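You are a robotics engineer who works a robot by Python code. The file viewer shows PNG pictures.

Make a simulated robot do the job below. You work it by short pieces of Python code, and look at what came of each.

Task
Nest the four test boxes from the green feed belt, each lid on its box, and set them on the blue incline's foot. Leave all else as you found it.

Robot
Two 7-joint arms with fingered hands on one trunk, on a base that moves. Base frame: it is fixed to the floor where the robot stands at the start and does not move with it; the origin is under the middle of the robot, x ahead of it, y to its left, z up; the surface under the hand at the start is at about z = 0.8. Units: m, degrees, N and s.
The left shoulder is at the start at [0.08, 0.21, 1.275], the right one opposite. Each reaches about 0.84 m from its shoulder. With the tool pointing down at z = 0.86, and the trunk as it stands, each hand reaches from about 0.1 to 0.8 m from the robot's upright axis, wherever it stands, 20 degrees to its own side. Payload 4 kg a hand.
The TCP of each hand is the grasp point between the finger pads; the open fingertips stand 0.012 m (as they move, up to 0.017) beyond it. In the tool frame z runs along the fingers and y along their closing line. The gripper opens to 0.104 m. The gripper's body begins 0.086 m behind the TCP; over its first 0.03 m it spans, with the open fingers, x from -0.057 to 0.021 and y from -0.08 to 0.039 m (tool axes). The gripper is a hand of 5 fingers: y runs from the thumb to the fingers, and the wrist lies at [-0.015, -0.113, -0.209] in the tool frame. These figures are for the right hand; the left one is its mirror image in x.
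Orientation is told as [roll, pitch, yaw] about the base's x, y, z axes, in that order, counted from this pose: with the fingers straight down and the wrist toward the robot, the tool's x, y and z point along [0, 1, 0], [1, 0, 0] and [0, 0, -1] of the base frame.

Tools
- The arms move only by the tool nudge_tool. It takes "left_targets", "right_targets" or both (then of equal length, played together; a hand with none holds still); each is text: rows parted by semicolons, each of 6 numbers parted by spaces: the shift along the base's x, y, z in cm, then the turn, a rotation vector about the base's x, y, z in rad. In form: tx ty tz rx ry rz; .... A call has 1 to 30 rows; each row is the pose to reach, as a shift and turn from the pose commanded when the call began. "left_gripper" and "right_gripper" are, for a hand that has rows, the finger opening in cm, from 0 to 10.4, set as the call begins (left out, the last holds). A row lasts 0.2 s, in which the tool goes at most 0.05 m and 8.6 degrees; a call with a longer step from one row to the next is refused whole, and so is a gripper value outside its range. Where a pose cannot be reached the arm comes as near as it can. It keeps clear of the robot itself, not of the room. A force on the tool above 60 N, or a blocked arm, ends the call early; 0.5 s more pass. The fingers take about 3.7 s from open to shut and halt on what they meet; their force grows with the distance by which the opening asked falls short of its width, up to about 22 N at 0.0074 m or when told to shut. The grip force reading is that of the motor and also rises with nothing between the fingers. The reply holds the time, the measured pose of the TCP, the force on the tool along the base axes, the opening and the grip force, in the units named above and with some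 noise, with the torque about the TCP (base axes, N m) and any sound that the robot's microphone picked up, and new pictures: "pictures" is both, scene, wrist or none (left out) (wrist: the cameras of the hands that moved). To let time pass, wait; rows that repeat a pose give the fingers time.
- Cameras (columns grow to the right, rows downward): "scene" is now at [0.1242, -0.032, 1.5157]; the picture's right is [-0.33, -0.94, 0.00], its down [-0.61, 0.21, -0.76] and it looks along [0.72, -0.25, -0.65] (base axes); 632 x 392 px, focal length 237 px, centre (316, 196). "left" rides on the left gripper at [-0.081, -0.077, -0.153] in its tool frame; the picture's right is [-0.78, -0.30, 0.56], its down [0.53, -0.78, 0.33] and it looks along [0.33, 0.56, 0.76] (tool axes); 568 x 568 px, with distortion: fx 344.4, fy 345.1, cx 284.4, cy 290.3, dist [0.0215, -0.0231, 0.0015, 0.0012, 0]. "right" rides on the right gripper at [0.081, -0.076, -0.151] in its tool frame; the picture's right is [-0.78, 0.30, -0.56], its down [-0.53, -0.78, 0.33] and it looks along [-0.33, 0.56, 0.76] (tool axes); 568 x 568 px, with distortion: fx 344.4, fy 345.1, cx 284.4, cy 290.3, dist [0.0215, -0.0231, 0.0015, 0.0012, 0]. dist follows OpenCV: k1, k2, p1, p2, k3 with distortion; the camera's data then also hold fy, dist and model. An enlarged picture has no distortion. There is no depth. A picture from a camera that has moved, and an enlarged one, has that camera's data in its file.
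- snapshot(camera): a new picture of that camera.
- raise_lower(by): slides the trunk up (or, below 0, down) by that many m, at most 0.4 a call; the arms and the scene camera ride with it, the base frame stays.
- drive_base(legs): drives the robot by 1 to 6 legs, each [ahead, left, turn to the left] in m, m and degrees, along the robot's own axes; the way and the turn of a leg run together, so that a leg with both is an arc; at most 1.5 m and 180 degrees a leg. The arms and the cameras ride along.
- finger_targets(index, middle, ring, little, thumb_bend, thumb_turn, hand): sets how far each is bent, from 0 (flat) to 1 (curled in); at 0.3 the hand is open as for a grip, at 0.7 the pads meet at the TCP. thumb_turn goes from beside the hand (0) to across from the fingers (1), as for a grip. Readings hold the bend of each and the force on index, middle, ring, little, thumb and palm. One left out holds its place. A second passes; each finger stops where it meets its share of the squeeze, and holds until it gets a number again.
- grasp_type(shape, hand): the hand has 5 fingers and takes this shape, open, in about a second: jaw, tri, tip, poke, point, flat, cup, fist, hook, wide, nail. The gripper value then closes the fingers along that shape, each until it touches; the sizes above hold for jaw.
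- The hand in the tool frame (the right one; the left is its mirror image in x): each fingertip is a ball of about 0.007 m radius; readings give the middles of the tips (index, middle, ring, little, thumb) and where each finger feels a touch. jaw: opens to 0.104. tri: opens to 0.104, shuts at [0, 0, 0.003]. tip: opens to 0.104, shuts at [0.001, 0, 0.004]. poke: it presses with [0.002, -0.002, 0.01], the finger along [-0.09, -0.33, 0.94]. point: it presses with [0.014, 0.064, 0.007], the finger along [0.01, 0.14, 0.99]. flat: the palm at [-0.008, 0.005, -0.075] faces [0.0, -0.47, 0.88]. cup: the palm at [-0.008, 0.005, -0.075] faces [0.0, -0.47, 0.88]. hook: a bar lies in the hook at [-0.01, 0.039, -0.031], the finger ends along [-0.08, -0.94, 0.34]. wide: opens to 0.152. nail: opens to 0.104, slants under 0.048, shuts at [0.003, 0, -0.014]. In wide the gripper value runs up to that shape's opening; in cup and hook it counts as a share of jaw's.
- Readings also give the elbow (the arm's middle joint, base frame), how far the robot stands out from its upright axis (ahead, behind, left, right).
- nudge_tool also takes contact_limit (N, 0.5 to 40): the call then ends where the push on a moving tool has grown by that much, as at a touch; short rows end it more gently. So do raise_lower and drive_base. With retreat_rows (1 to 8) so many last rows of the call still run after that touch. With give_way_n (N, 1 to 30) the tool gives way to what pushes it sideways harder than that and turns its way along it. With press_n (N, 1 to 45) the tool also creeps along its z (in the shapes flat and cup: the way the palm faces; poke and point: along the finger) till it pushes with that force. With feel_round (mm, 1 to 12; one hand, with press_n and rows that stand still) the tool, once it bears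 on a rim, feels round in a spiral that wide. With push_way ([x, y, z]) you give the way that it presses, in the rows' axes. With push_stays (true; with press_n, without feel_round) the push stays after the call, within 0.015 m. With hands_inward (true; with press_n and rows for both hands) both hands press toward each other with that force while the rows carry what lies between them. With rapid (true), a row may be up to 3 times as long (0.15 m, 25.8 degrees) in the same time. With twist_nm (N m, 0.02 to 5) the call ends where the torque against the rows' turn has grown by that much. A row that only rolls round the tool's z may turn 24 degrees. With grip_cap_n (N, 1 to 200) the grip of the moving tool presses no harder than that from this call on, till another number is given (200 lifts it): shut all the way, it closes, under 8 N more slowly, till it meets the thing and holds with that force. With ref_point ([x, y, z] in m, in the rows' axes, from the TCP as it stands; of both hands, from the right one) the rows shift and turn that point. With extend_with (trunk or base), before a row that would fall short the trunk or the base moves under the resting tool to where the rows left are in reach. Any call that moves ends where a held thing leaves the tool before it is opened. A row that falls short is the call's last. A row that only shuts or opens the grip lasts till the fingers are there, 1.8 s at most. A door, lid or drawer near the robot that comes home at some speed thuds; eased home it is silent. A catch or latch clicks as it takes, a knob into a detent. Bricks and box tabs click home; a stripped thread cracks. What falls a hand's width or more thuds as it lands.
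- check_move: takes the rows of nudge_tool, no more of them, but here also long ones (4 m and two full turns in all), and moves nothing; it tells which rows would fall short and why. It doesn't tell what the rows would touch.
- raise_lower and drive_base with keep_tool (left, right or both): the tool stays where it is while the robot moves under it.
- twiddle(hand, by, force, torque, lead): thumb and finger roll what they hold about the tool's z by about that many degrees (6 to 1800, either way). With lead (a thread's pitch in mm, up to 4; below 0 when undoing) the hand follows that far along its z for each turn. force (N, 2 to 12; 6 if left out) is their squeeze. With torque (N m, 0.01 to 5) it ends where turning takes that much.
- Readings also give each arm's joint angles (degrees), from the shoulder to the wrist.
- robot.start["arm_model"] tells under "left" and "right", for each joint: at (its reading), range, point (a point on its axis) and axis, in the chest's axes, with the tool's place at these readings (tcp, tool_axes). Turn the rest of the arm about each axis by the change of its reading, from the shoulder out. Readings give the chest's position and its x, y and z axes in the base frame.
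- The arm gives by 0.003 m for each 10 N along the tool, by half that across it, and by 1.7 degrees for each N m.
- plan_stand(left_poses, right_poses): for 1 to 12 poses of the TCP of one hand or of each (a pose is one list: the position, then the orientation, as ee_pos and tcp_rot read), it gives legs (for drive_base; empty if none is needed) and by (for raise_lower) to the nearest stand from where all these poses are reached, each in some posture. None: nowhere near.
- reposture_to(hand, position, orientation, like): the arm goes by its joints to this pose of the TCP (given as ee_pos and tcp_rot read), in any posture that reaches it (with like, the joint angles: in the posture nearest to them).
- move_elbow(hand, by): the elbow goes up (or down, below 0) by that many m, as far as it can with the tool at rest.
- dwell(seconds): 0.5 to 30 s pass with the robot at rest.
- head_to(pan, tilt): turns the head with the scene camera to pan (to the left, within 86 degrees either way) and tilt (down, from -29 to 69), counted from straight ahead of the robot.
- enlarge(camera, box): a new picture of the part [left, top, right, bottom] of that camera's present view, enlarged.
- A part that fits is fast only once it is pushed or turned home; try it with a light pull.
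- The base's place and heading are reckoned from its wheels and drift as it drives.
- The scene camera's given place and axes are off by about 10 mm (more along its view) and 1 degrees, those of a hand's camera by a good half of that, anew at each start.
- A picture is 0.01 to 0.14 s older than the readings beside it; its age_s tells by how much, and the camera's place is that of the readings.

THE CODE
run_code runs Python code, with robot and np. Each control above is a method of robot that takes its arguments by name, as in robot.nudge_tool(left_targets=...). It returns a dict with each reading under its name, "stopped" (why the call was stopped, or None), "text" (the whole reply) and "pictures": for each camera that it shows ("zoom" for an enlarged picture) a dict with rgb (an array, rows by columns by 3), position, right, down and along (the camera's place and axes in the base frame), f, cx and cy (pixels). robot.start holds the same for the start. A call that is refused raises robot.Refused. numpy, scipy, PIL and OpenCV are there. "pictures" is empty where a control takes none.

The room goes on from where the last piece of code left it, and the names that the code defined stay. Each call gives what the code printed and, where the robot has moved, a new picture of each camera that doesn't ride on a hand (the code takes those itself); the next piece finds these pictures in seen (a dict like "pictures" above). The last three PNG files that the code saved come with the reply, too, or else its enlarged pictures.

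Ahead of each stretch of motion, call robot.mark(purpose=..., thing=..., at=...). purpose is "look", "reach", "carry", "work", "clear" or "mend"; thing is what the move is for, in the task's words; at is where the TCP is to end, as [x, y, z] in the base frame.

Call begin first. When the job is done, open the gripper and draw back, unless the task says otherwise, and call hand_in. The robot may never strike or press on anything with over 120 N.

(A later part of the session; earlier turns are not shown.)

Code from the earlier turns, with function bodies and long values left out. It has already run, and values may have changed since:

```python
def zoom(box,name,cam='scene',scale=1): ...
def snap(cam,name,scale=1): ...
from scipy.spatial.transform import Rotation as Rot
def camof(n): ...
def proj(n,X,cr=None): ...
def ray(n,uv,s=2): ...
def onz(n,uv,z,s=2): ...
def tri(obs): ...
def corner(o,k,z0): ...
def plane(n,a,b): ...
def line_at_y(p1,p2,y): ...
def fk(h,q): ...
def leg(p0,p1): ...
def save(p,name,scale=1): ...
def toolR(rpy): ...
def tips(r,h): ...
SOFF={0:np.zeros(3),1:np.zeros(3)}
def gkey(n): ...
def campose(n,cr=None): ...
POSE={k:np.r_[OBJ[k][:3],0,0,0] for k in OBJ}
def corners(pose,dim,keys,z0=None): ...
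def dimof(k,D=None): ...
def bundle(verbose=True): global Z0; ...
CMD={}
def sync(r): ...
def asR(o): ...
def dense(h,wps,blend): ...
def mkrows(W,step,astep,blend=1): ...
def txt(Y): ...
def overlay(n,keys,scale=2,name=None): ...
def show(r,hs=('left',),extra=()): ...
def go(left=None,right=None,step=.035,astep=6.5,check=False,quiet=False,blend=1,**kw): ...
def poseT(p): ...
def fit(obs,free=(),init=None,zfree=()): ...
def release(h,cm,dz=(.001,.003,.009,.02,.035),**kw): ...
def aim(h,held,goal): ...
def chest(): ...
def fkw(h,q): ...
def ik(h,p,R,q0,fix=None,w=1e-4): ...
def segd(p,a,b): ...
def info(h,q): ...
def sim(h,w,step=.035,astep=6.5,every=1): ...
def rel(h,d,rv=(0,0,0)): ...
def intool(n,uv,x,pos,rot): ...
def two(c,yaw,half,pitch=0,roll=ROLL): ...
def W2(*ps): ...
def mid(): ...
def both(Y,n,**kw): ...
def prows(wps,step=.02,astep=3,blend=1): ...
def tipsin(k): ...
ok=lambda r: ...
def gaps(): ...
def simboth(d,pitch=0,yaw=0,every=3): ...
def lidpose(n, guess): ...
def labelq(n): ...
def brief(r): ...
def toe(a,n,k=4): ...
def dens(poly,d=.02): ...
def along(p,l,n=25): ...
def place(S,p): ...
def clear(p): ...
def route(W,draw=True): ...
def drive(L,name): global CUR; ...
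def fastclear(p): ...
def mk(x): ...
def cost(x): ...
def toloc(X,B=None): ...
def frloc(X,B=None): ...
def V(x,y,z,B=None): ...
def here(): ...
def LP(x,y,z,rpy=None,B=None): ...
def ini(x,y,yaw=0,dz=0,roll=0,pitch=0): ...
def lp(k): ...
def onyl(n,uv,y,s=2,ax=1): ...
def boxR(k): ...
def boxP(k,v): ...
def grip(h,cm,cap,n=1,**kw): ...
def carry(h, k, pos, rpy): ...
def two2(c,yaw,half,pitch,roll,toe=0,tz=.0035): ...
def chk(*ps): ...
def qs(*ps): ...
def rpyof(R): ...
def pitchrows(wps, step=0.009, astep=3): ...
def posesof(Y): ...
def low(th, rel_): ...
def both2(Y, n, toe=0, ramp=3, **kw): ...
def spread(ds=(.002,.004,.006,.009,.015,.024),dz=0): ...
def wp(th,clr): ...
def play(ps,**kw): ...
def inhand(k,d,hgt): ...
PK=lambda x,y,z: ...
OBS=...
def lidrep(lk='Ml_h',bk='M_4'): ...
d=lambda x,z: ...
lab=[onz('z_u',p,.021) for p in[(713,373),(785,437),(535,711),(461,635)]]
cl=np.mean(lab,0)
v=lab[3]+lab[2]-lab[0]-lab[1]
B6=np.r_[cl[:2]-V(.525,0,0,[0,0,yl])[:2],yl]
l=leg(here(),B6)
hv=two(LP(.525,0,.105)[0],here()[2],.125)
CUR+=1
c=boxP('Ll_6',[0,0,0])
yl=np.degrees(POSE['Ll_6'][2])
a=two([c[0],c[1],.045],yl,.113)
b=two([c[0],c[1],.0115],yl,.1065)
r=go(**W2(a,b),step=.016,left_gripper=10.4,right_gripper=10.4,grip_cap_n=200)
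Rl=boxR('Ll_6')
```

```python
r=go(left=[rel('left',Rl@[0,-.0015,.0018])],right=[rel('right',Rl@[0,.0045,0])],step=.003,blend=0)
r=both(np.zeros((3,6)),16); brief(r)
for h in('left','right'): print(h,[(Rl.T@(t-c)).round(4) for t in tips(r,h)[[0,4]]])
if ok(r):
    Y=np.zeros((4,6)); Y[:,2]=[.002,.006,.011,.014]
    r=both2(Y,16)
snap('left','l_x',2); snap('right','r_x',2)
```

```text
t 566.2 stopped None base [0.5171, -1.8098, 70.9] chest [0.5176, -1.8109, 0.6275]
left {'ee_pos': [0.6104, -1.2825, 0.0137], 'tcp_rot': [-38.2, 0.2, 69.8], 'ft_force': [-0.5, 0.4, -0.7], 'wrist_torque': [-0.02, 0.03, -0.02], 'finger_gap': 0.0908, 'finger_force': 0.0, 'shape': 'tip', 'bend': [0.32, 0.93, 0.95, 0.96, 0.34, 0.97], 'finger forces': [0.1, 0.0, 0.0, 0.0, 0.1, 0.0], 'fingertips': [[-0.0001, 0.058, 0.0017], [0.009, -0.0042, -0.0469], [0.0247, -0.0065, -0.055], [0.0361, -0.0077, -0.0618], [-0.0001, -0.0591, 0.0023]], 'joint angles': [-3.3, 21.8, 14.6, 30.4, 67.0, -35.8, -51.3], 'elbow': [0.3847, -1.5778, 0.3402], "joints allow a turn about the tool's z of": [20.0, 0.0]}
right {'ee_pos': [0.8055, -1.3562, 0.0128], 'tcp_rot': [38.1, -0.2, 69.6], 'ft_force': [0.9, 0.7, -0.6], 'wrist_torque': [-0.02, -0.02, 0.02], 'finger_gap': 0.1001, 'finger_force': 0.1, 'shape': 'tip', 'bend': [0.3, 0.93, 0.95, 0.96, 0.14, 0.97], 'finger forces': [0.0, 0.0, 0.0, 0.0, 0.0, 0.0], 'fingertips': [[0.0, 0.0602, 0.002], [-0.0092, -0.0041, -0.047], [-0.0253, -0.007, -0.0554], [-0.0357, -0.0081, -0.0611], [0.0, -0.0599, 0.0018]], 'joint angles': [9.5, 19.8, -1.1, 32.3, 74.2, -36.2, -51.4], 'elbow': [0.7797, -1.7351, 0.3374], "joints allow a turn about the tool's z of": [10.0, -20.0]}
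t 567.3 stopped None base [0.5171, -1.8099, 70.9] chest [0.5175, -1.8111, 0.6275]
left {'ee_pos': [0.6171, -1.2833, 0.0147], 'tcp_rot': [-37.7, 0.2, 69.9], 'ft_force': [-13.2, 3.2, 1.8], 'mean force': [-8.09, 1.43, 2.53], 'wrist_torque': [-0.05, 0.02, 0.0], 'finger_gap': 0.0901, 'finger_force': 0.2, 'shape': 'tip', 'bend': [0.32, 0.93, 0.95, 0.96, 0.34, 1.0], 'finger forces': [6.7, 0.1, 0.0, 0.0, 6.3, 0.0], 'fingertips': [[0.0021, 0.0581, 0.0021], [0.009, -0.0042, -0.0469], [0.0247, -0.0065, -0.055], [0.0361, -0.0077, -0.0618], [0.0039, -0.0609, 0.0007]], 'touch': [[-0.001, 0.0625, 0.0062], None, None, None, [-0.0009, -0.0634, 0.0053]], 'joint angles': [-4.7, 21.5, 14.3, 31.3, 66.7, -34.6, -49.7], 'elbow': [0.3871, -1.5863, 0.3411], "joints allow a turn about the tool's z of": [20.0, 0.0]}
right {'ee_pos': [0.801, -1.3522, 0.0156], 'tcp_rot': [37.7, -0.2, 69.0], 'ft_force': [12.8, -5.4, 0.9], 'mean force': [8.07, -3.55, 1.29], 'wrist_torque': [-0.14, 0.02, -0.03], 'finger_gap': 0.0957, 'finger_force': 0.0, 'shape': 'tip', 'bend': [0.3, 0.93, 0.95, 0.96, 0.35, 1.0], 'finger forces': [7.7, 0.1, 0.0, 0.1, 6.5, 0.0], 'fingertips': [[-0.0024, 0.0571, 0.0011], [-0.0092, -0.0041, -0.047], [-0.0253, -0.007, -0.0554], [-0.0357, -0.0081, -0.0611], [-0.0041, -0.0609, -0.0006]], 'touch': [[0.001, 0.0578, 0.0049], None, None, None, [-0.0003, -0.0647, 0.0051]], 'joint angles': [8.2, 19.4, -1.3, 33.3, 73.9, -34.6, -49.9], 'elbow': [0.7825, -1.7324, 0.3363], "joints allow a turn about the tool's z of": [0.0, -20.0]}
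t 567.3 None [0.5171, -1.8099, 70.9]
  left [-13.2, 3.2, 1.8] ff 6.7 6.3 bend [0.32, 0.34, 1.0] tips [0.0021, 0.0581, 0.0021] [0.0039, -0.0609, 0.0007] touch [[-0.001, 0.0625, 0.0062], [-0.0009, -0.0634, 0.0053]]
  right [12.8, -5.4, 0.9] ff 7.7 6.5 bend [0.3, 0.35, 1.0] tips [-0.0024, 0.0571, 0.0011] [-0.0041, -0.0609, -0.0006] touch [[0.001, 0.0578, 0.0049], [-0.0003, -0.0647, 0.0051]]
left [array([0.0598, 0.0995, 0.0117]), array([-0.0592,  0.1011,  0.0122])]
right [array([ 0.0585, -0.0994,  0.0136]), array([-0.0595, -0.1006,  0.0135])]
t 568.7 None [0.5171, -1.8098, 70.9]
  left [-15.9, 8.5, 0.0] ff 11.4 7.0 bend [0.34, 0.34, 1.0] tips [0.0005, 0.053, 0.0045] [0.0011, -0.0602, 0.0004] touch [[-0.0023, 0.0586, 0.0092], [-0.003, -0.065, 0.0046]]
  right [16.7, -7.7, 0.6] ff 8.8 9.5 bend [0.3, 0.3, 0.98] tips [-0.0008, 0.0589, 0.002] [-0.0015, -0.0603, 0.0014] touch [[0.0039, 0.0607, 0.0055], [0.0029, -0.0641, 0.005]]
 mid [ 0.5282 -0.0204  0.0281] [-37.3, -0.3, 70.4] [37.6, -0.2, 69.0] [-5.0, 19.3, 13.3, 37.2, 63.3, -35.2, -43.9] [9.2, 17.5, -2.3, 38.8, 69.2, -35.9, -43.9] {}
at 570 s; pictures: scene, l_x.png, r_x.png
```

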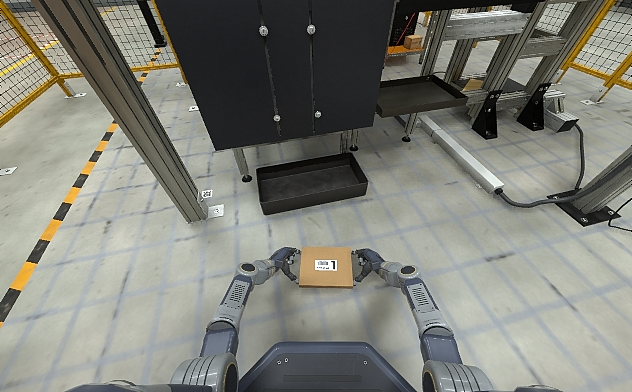

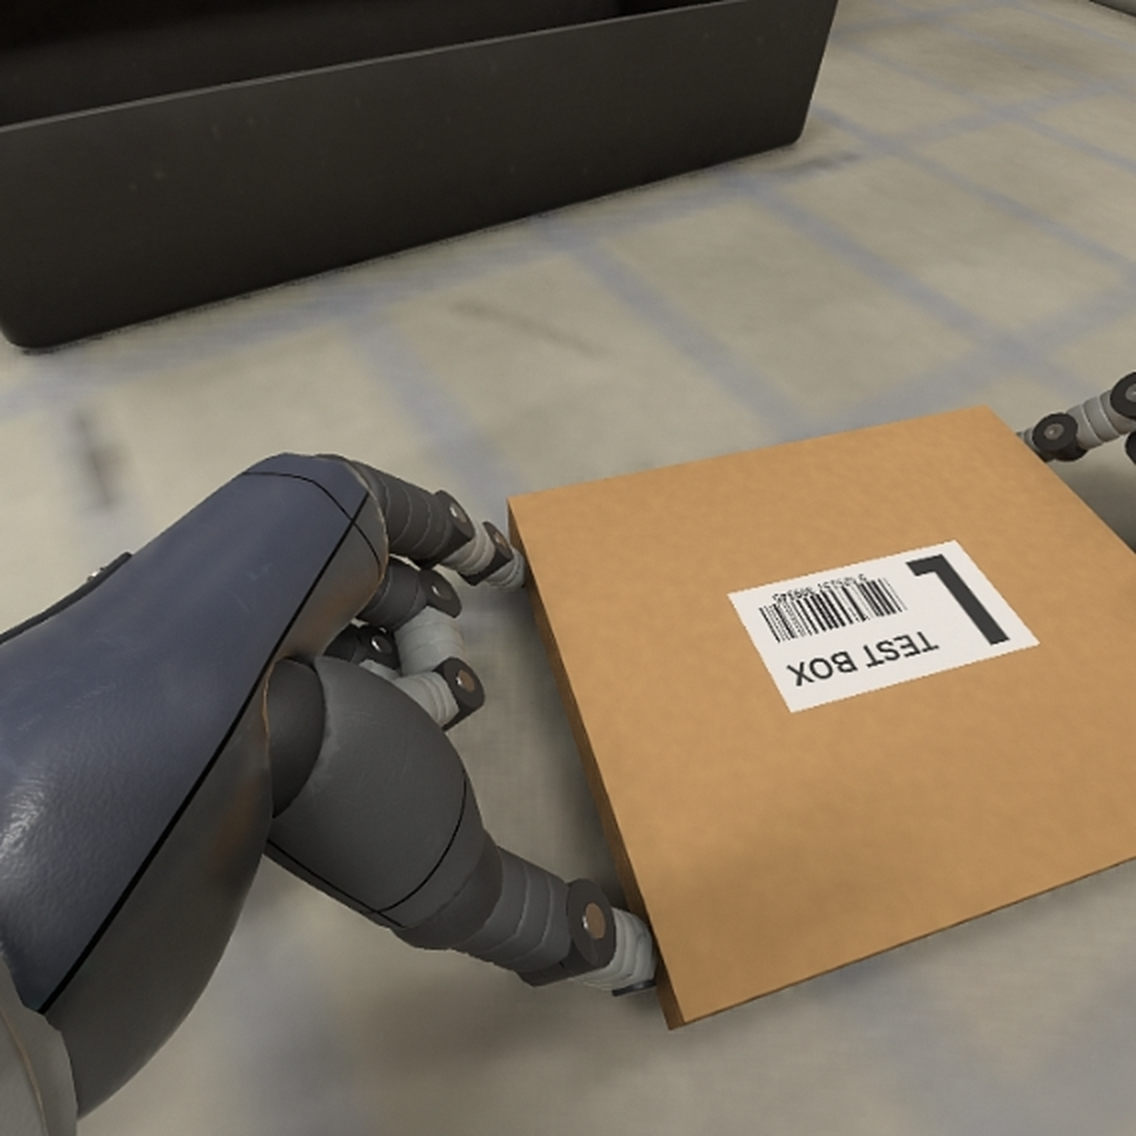

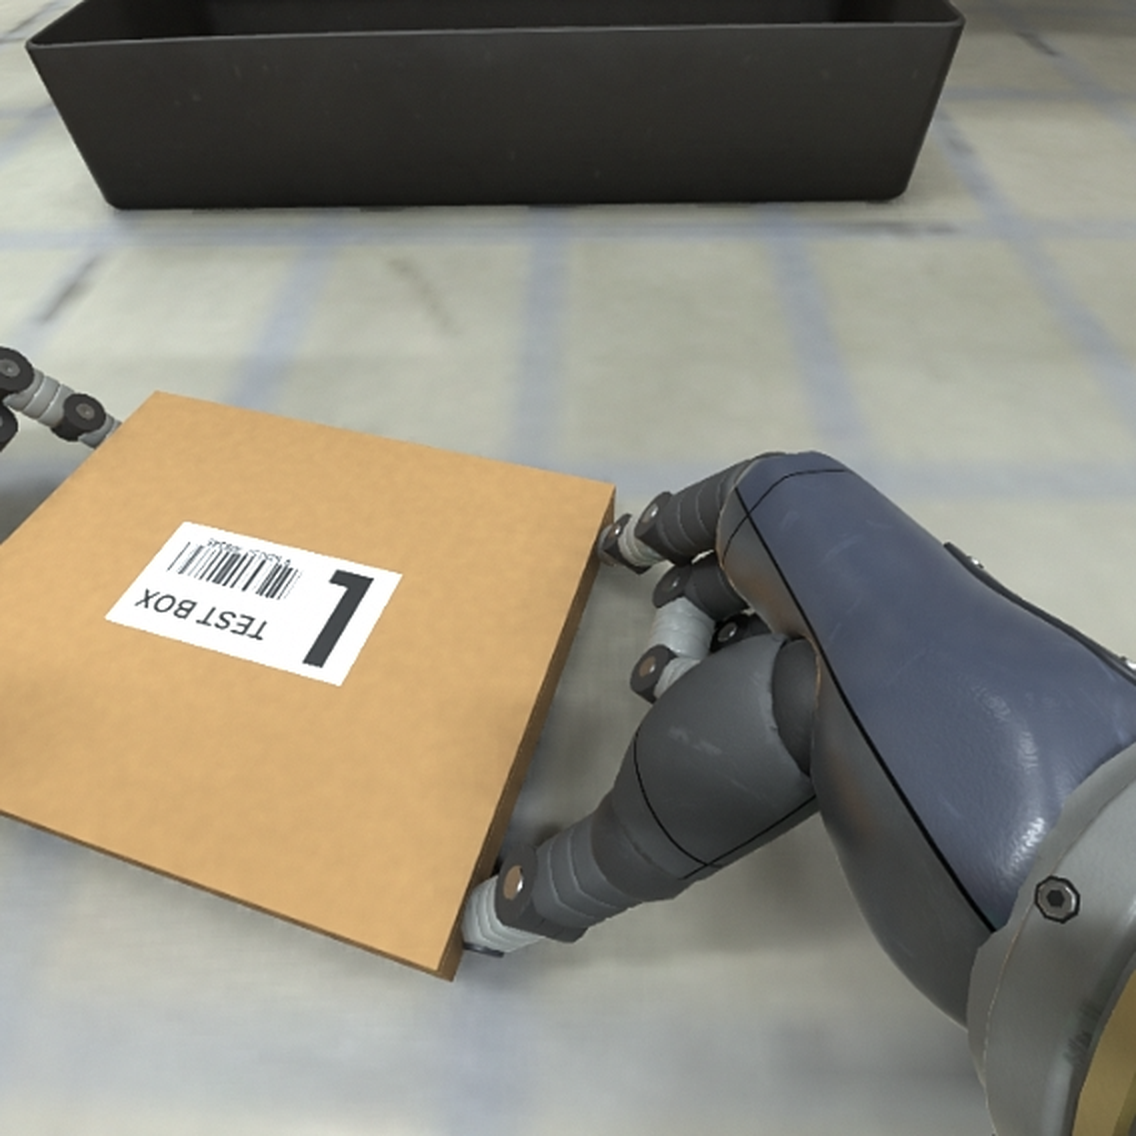

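```python
q=POSE['L_4']; robot.mark(purpose='mend',thing='lid of test box L',at=[q[0],q[1],.056])
r=both2(pitchrows([[0,.01,.072,0]],.010),16)
assert ok(r) and not r['stopped']
hd=np.degrees(q[2])+1.4
B7=np.r_[q[:2]-V(.527,-.010,0,[0,0,hd])[:2],hd]; l=leg(here(),B7); print(B7,l)
r=robot.drive_base(legs=[l]); CUR+=1; SOFF[CUR]=np.zeros(3); sync(r); brief(r)
snap('left','l_y',2); snap('right','r_y',2); zoom([265,220,375,310],'z_y','scene',2)
```

```text
t 572.1 None [0.5171, -1.8098, 70.9]
  left [-14.9, 7.1, -0.4] ff 11.7 4.3 bend [0.34, 0.36, 1.0] tips [0.0003, 0.0544, 0.0042] [0.0025, -0.0576, 0.0003] touch [[-0.003, 0.0591, 0.0091], [-0.002, -0.0632, 0.0052]]
  right [14.7, -7.0, -1.2] ff 8.8 7.2 bend [0.28, 0.38, 1.0] tips [-0.0005, 0.0607, 0.0011] [-0.0048, -0.0577, 0.0006] touch [[0.004, 0.0618, 0.0044], [-0.0016, -0.0627, 0.0066]]
 mid [ 0.5289 -0.0095  0.1011] [-37.6, -0.3, 71.0] [37.7, 0.1, 68.7] [-5.1, 12.8, 11.5, 59.9, 48.7, -43.7, -21.7] [9.3, 11.0, -4.3, 61.5, 51.4, -42.5, -19.6] {}
[ 0.5347 -1.9612  1.5688] [-0.0801, -0.1409, -69.33]
t 587.3 None [0.5356, -1.9621, 0.4]
  left [2.0, 17.0, -0.9] ff 11.7 5.6 bend [0.35, 0.38, 0.99] tips [0.0001, 0.0528, 0.0035] [0.0025, -0.0576, 0.0003] touch [[-0.004, 0.0581, 0.0093], [-0.0004, -0.062, 0.0087]]
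  right [-2.2, -17.6, 0.9] ff 8.9 8.4 bend [0.28, 0.38, 1.0] tips [-0.0001, 0.0595, 0.0021] [-0.0038, -0.058, 0.0006] touch [[0.004, 0.0616, 0.0048], [-0.0016, -0.0635, 0.0069]]
at 589 s; pictures: scene, l_y.png, r_y.png, z_y.png
```

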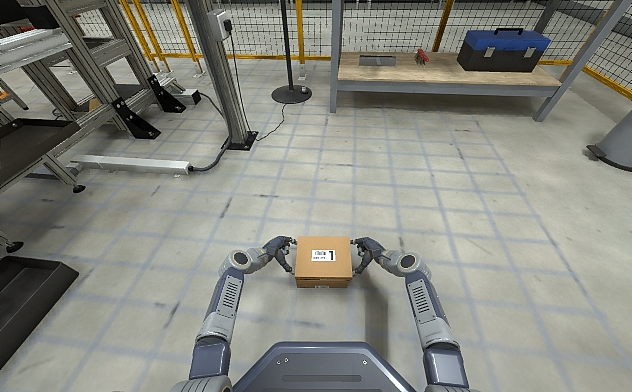

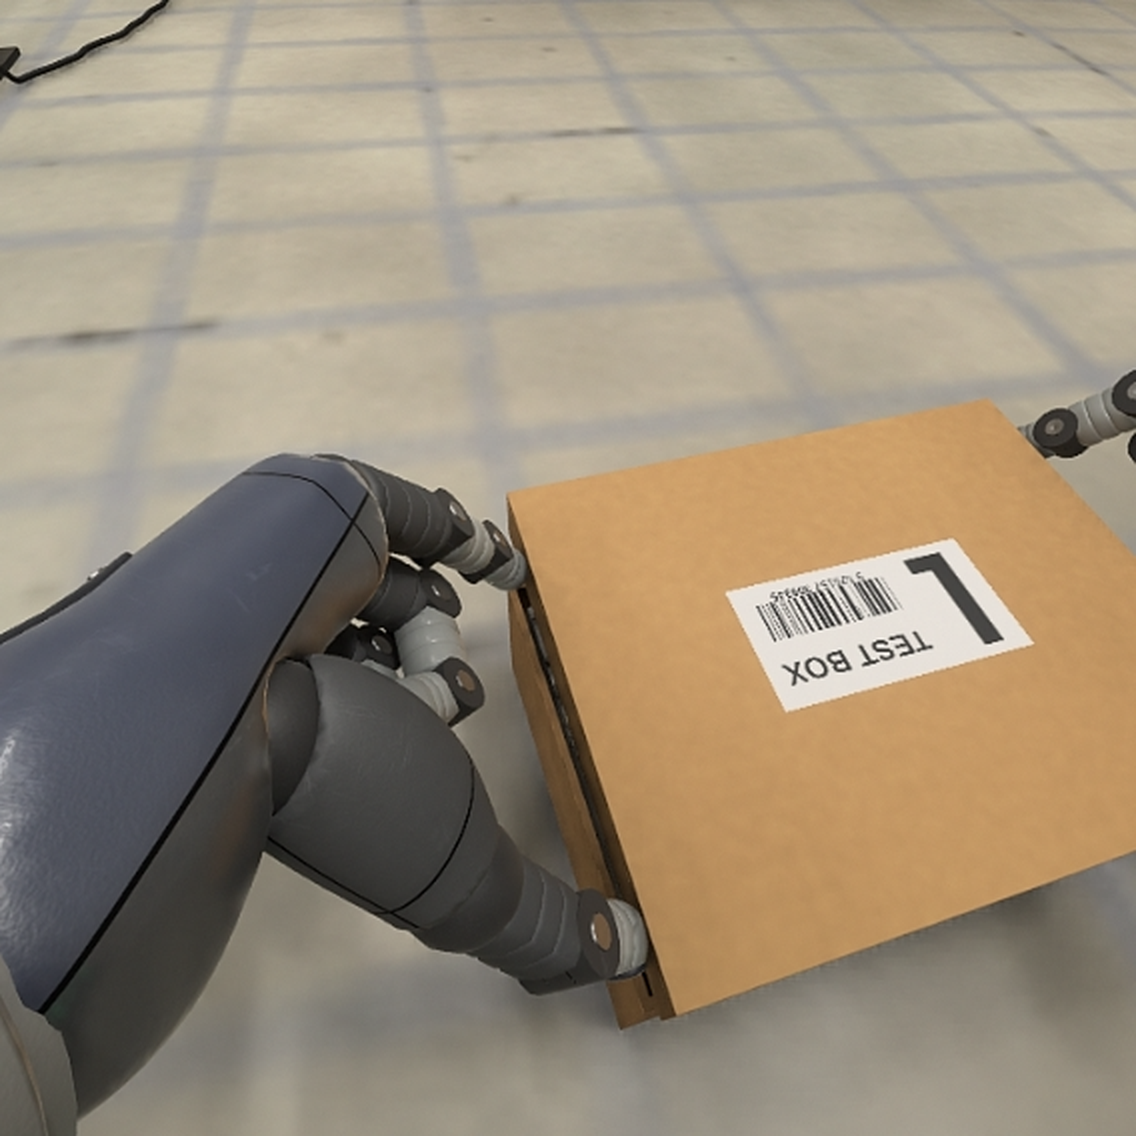

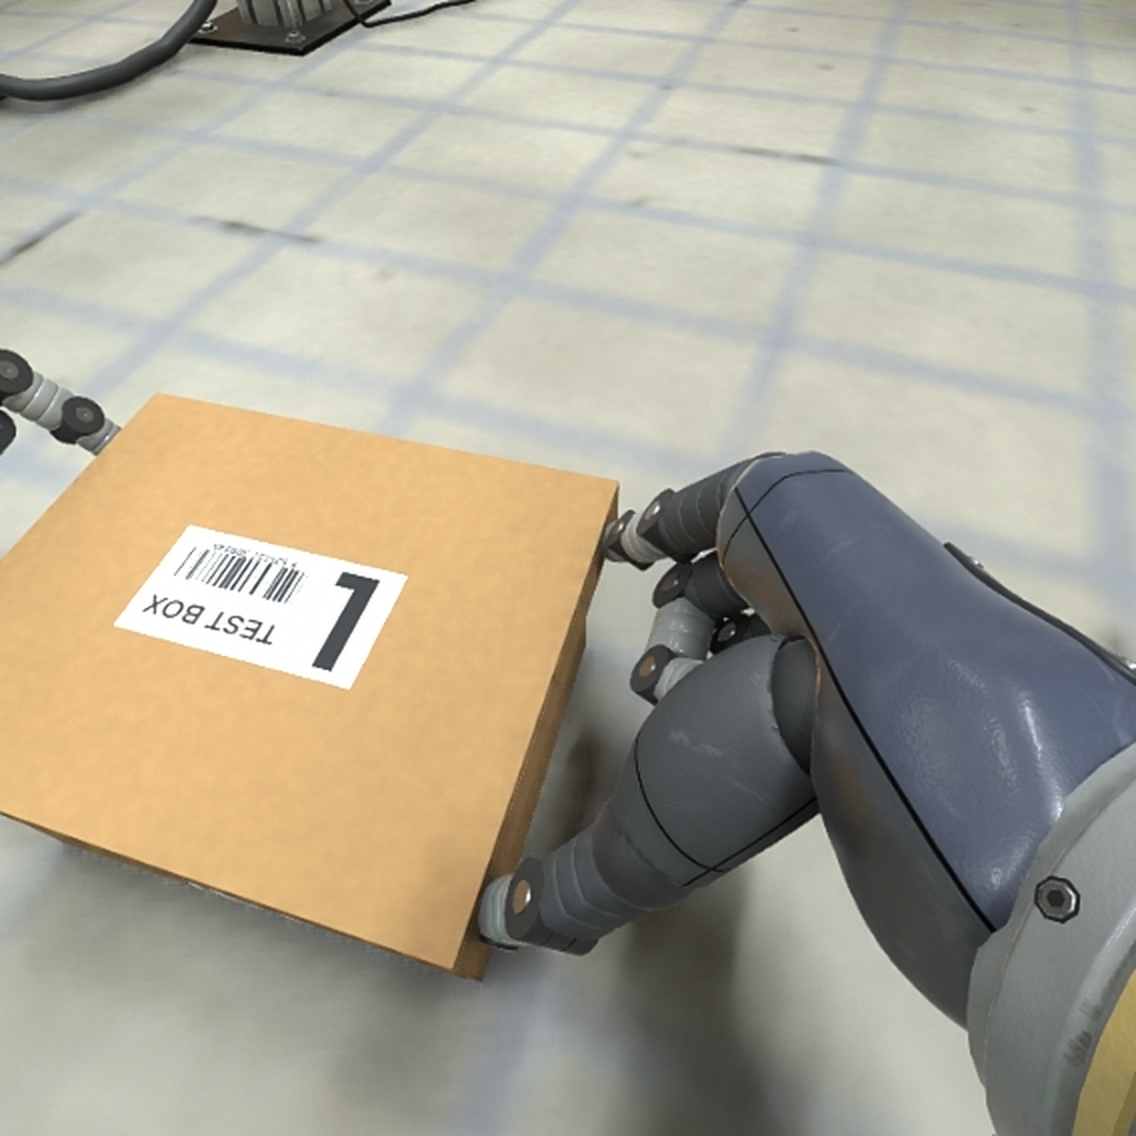

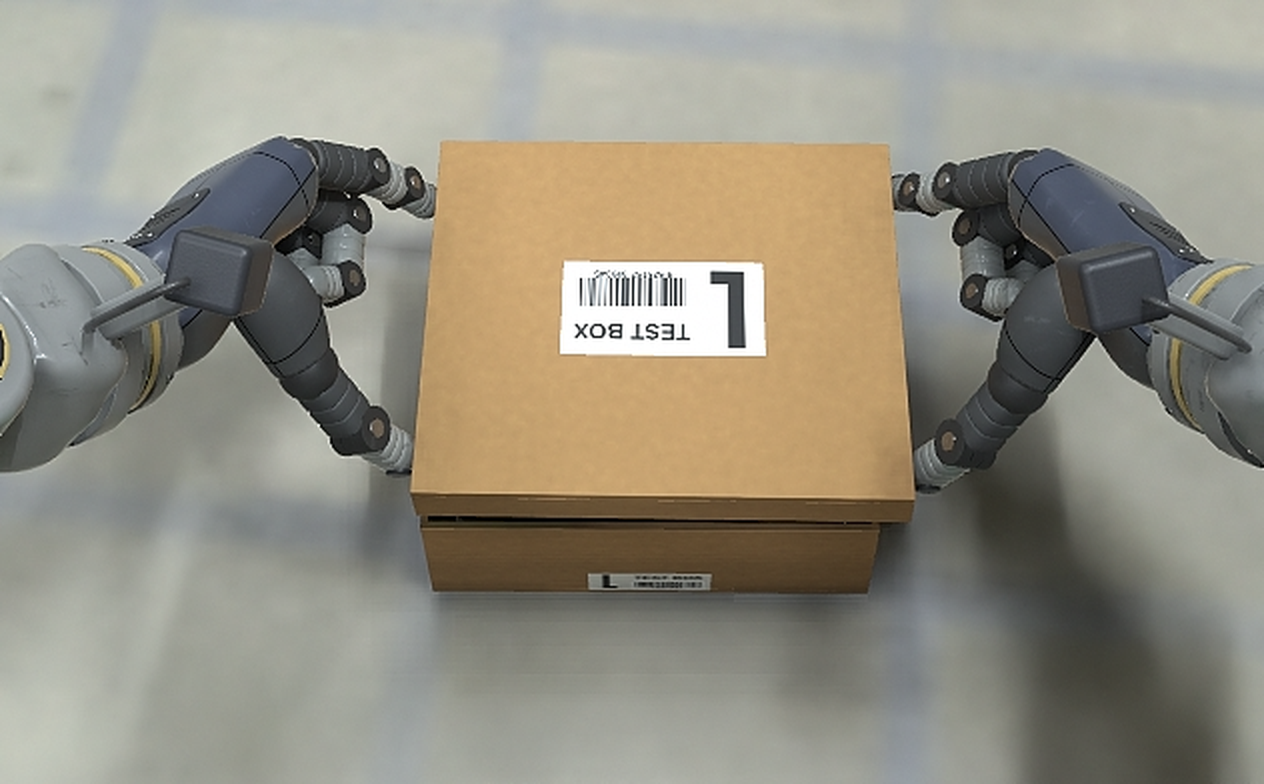

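```python
OBS={'Ll_h':{'l_y':{'tFL':(507,493),'tFR':(988,398),'tNL':(677,1017),'bNL':(661,1020)},'r_y':{'tFL':(157,392),'tFR':(618,481),'tNR':(452,971)},'z_y':{'tFL':(441,141),'tFR':(889,144),'tNL':(411,492),'tNR':(915,498),'bNL':(415,516),'bNR':(911,523)}},
     'L_7':{'l_y':{'bNL':(620,1030)},'r_y':{'bNR':(483,982),'bFR':(585,645)},'z_y':{'tNL':(420,527),'tNR':(879,530),'bNL':(432,591),'bNR':(868,593)}}}
fit(OBS,free=['Ll_h'],init={'Ll_h':ini(.527,-.01,-1,.088),'L_7':ini(.527,-.005,0)}); lidrep('Ll_h','L_7')
Rl=boxR('Ll_h'); c=boxP('Ll_h',[0,0,0])
for h in('left','right'): print(h,[(Rl.T@(t-c)).round(4) for t in tips(r,h)[[0,4]]])
```

```text
[('Ll_h', 'l_y', 1.0), ('Ll_h', 'r_y', 1.1), ('Ll_h', 'z_y', 1.4), ('L_7', 'l_y', 0.5), ('L_7', 'r_y', 2.1), ('L_7', 'z_y', 1.6)]
Ll_h [ 1.0632 -1.9692  0.0852] rpy [-0.63 -1.66 -1.18] sd [0.0006 0.0006 0.0006] [0.17 0.29 0.08]
L_7 [ 1.0641 -1.9633 -0.0001] rpy [ 0.01  0.01 -0.4 ] sd [0.0006 0.0007 0.0002] [0.06 0.06 0.14]
centre [-0.0009 -0.0059  0.0852]
FL [ 4.3 -2.9 24.5]
FR [  1.7 -11.1  26.6]
NL [-3.5 -0.8 20.1]
NR [-6.1 -9.  22.2]
left [array([0.0525, 0.1005, 0.0132]), array([-0.0578,  0.1017,  0.0171])]
right [array([ 0.0584, -0.0987,  0.0114]), array([-0.0591, -0.1009,  0.0131])]
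at 589 s; pictures: none, as the robot has not moved
```

```python
def torow(k,pos,rpy):
    Rn=Rot.from_euler('xyz',rpy,degrees=True).as_matrix()@boxR(k).T; c=boxP(k,[0,0,0]); m=(CMD['left'][0]+CMD['right'][0])/2
    return np.r_[np.array(pos)+Rn@(m-c)-m,Rot.from_matrix(Rn).as_rotvec()]
b=boxP('L_7',[0,0,0]); yb=np.degrees(POSE['L_7'][2])
y=torow('Ll_h',[b[0],b[1],.0665],[0,0,yb]); print(y)
r=both2(prows([y],.006,1),15)
snap('left','l_z',2); snap('right','r_z',2); zoom([275,230,365,305],'z_z','scene',2)
```

```text
[ 0.0014  0.0058 -0.0186  0.0113  0.0288  0.0136]
t 592.8 None [0.5356, -1.9621, 0.5]
  left [1.7, 15.8, -0.2] ff 10.4 4.9 bend [0.34, 0.38, 0.99] tips [-0.0008, 0.0528, 0.004] [0.0015, -0.0557, 0.0011] touch [[-0.0042, 0.0583, 0.0092], [-0.0014, -0.0622, 0.0079]]
  right [-1.2, -15.5, -0.4] ff 7.9 7.3 bend [0.28, 0.38, 1.0] tips [0.0006, 0.0612, 0.0006] [-0.0023, -0.0581, 0.0012] touch [[0.0038, 0.0621, 0.004], [0.0006, -0.0631, 0.0068]]
 mid [ 0.5278 -0.005   0.0824] [-36.9, 1.3, 0.8] [38.5, 1.4, -0.8] [-4.3, 14.2, 11.7, 55.6, 48.5, -42.9, -23.1] [8.7, 13.8, -4.4, 54.6, 55.0, -41.4, -23.7] {}
at 594 s; pictures: scene, l_z.png, r_z.png, z_z.png
```

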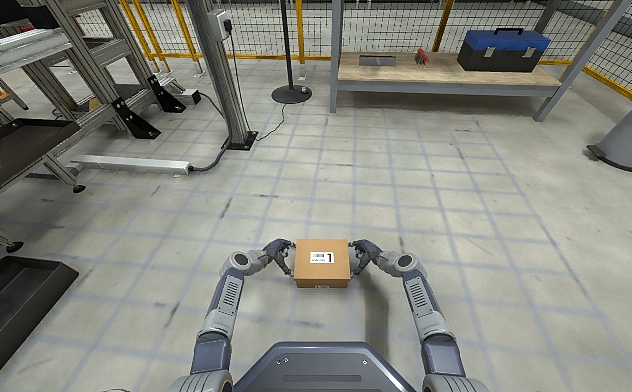

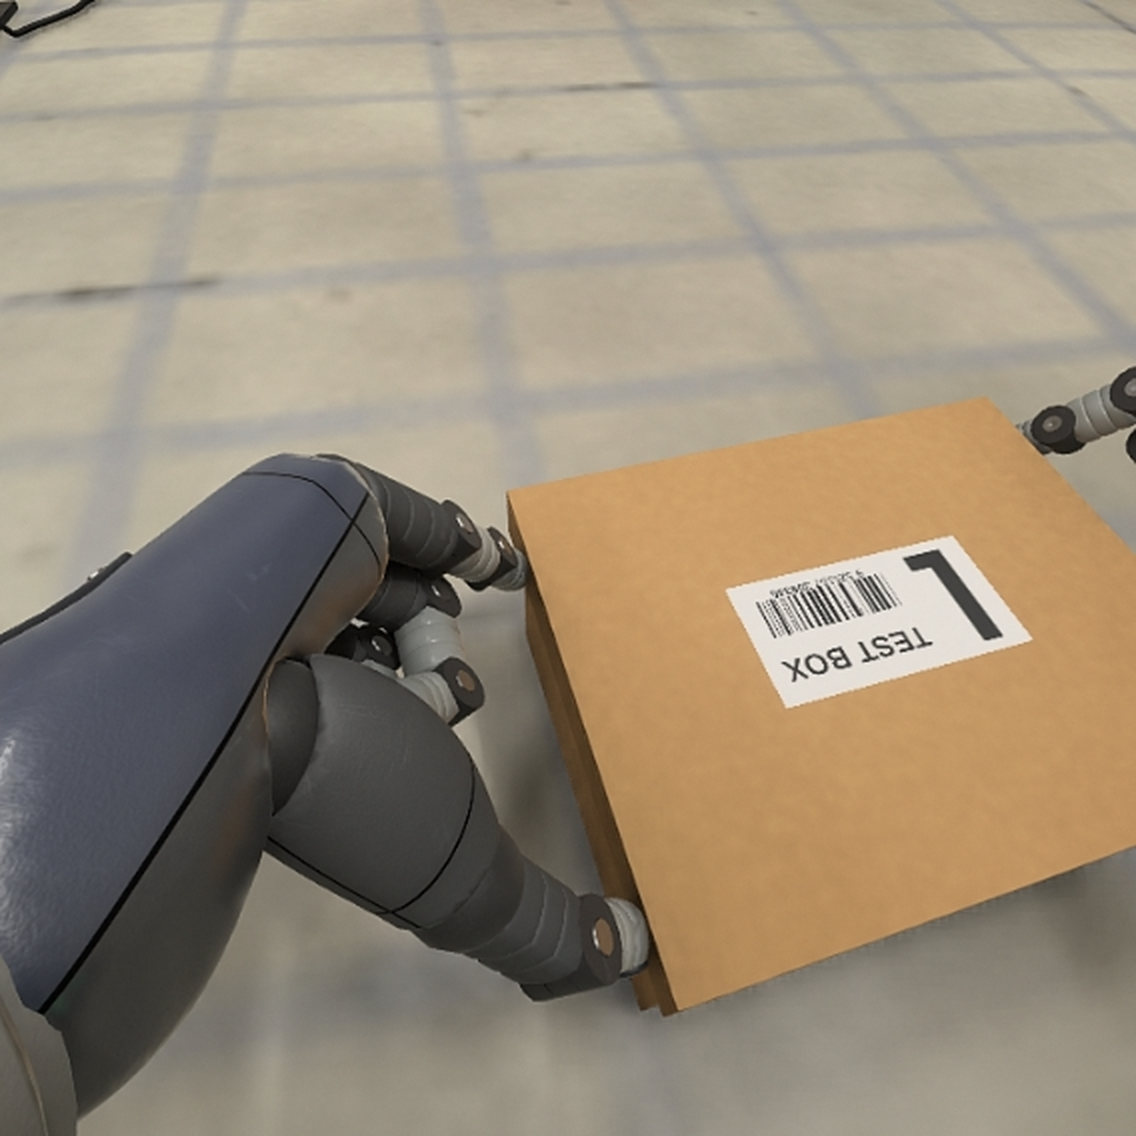

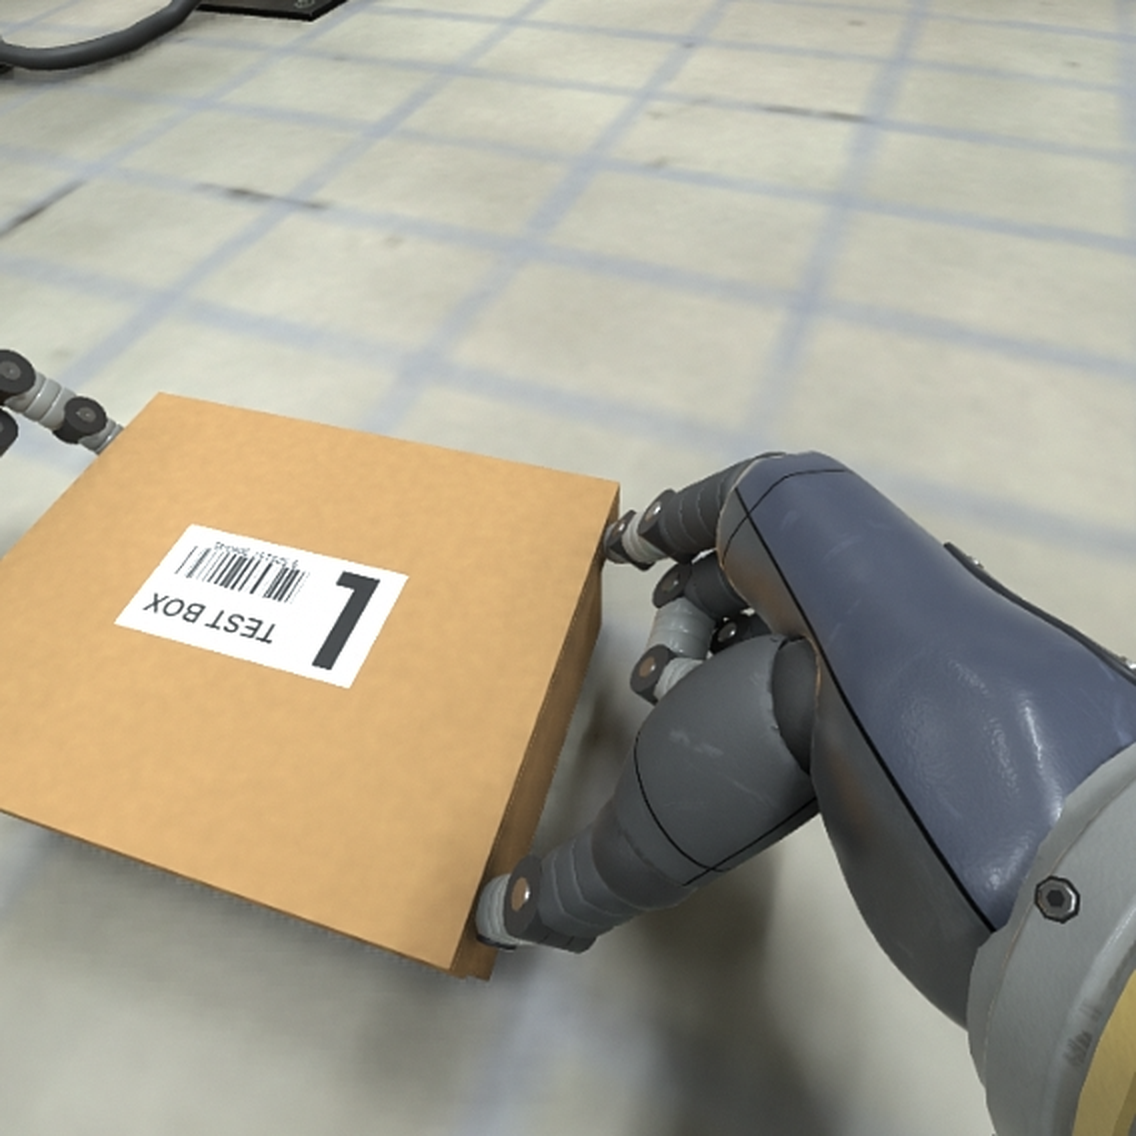

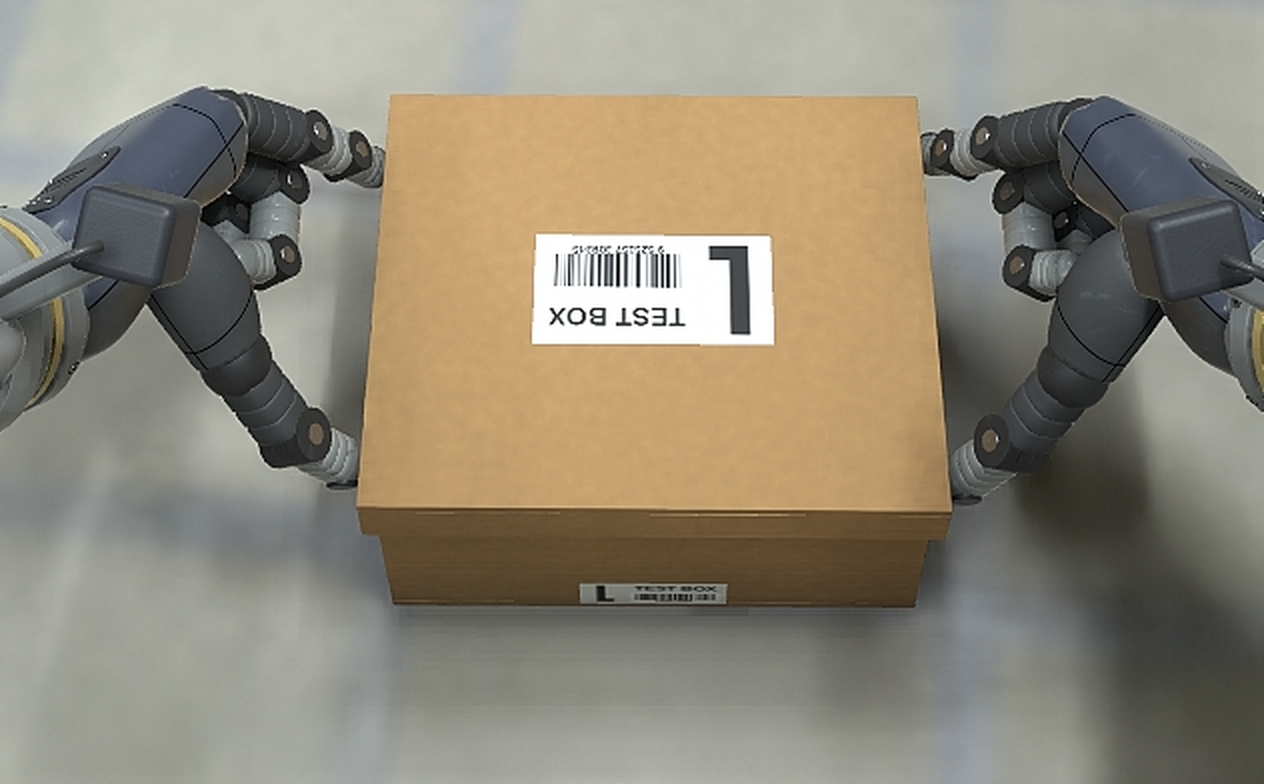

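```python
OBS['Ll_h']={'l_z':{'tFL':(507,491),'tFR':(987,396),'tNL':(679,1012),'bNL':(664,1018)},'r_z':{'tFL':(160,392),'tFR':(619,482),'tNR':(449,969)},'z_z':{'tFL':(391,95),'tFR':(917,97),'tNL':(357,506),'tNR':(951,512),'bNL':(362,535),'bNR':(947,541)}}
OBS['L_7'].update({'l_z':{'bNL':(640,1011)},'r_z':{'bNR':(489,980)},'z_z':{'bNL':(393,605),'bNR':(915,608)}})
fit(OBS,free=['Ll_h'],init={'Ll_h':ini(.527,-.005,-.8,.066)}); lidrep('Ll_h','L_7')
b=boxP('L_7',[0,0,0]); yb=np.degrees(POSE['L_7'][2])
y1=torow('Ll_h',[b[0],b[1],.0645],[0,0,yb]); y2=torow('Ll_h',[b[0],b[1],.056],[0,0,yb]); print(y1)
assert np.abs(y1[:2]).max()<.003
r=both2(np.array([y1,y1+(y2-y1)*.15,y1+(y2-y1)*.4,y1+(y2-y1)*.7,y2]),15)
zoom([275,230,365,305],'z_A','scene',2)
```

```text
[('Ll_h', 'l_z', 0.6), ('Ll_h', 'r_z', 1.1), ('Ll_h', 'z_z', 1.4), ('L_7', 'l_y', 0.5), ('L_7', 'r_y', 1.4), ('L_7', 'z_y', 1.6), ('L_7', 'l_z', 0.1), ('L_7', 'r_z', 0.6), ('L_7', 'z_z', 1.6)]
Ll_h [ 1.0645 -1.9636  0.0664] rpy [ 0.05  0.07 -0.5 ] sd [0.0005 0.0005 0.0006] [0.15 0.25 0.08]
L_7 [ 1.0647 -1.963  -0.0001] rpy [ 0.01  0.03 -0.28] sd [0.0005 0.0005 0.0002] [0.06 0.06 0.12]
centre [-0.0002 -0.0006  0.0665]
FL [4.1 3.2 4.7]
FR [ 3.4 -5.   4.5]
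NL [-3.8  3.8  4.8]
NR [-4.5 -4.4  4.6]
[ 0.0001  0.0006 -0.0019 -0.0009 -0.0012  0.0038]
t 598.3 None [0.5356, -1.9621, 0.5]
  left [1.2, 14.4, -0.5] ff 10.1 4.7 bend [0.34, 0.38, 0.99] tips [0.0004, 0.0531, 0.0048] [0.0015, -0.0557, 0.0011] touch [[-0.0034, 0.0576, 0.0083], [-0.0015, -0.0619, 0.0079]]
  right [-1.2, -14.1, -1.0] ff 7.9 7.0 bend [0.28, 0.38, 0.99] tips [0.0004, 0.0599, 0.0027] [-0.0037, -0.0581, 0.0004] touch [[0.0043, 0.0618, 0.0049], [0.0004, -0.0635, 0.0069]]
 mid [ 0.528  -0.0032  0.0714] [-37.0, 1.4, 0.8] [38.4, 1.4, -1.0] [-4.0, 14.9, 12.0, 52.7, 50.4, -41.7, -26.1] [8.4, 14.6, -4.3, 51.6, 57.0, -40.0, -26.2] {}
at 599 s; pictures: scene, z_A.png
```

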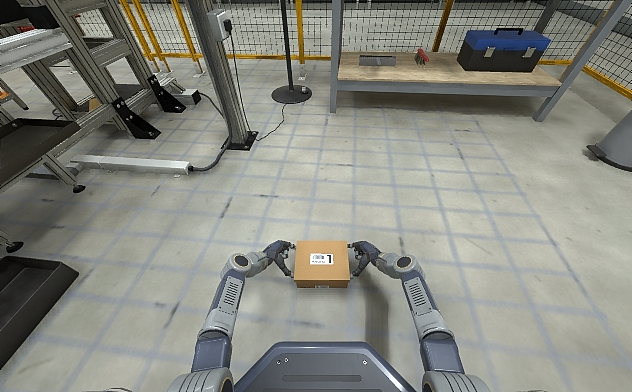

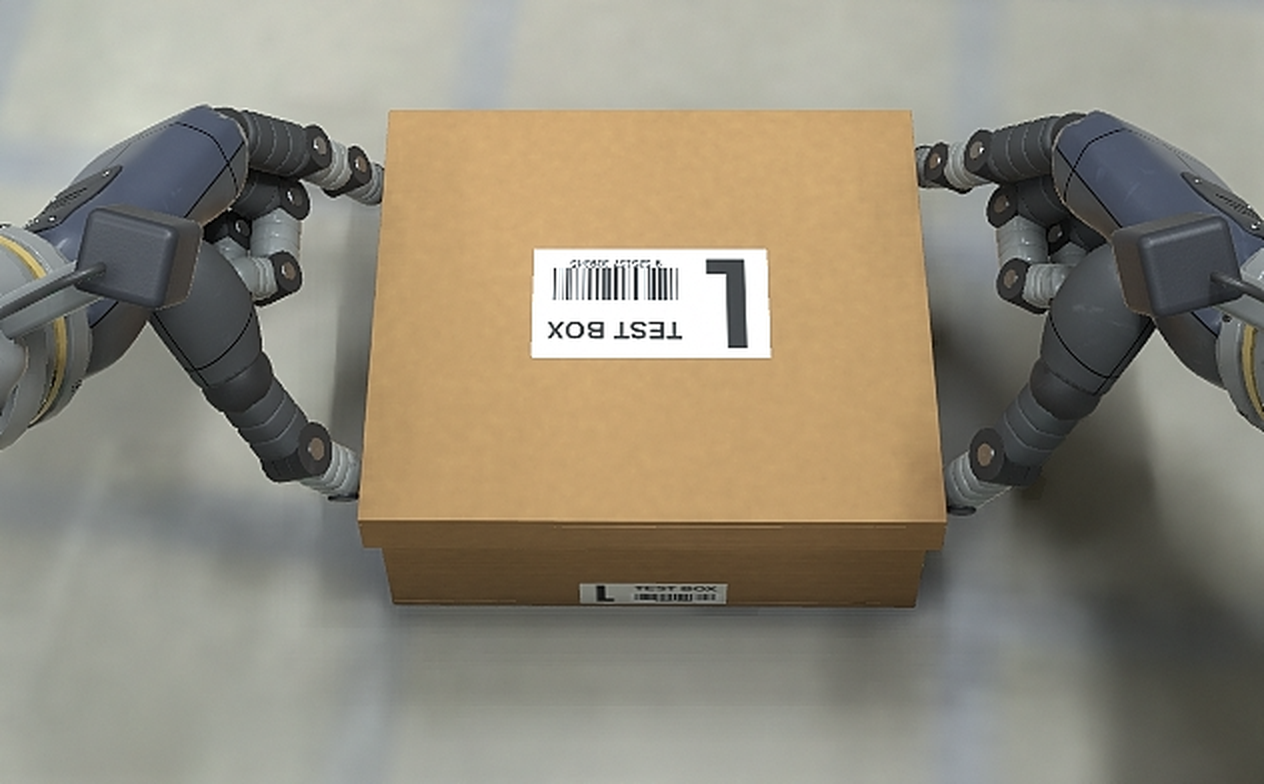

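```python
Y=np.zeros((7,6)); Y[:,2]=[-.003,-.006,-.009,-.011,-.0125,-.0135,-.0135]
r=both2(Y,15)
snap('left','l_B',2); snap('right','r_B',2); zoom([275,230,365,305],'z_B','scene',2)
```

```text
t 602.5 None [0.5356, -1.9621, 0.5]
  left [0.8, 15.2, 1.7] ff 10.0 5.7 bend [0.35, 0.38, 0.99] tips [0.0003, 0.0512, 0.0042] [0.0016, -0.057, 0.0007] touch [[-0.0036, 0.0573, 0.0089], [-0.0026, -0.0623, 0.0087]]
  right [-1.1, -15.1, 3.3] ff 7.1 8.2 bend [0.28, 0.38, 1.0] tips [0.0014, 0.0601, 0.0021] [-0.003, -0.0572, 0.001] touch [[0.0041, 0.0624, 0.0042], [0.0007, -0.0629, 0.0072]]
 mid [ 0.5282 -0.0038  0.0596] [-37.1, 1.1, 1.0] [38.4, 1.3, -0.9] [-3.7, 15.9, 12.3, 48.8, 53.1, -40.0, -29.9] [8.1, 15.8, -3.9, 47.5, 60.2, -38.7, -30.4] {}
at 604 s; pictures: scene, l_B.png, r_B.png, z_B.png
```

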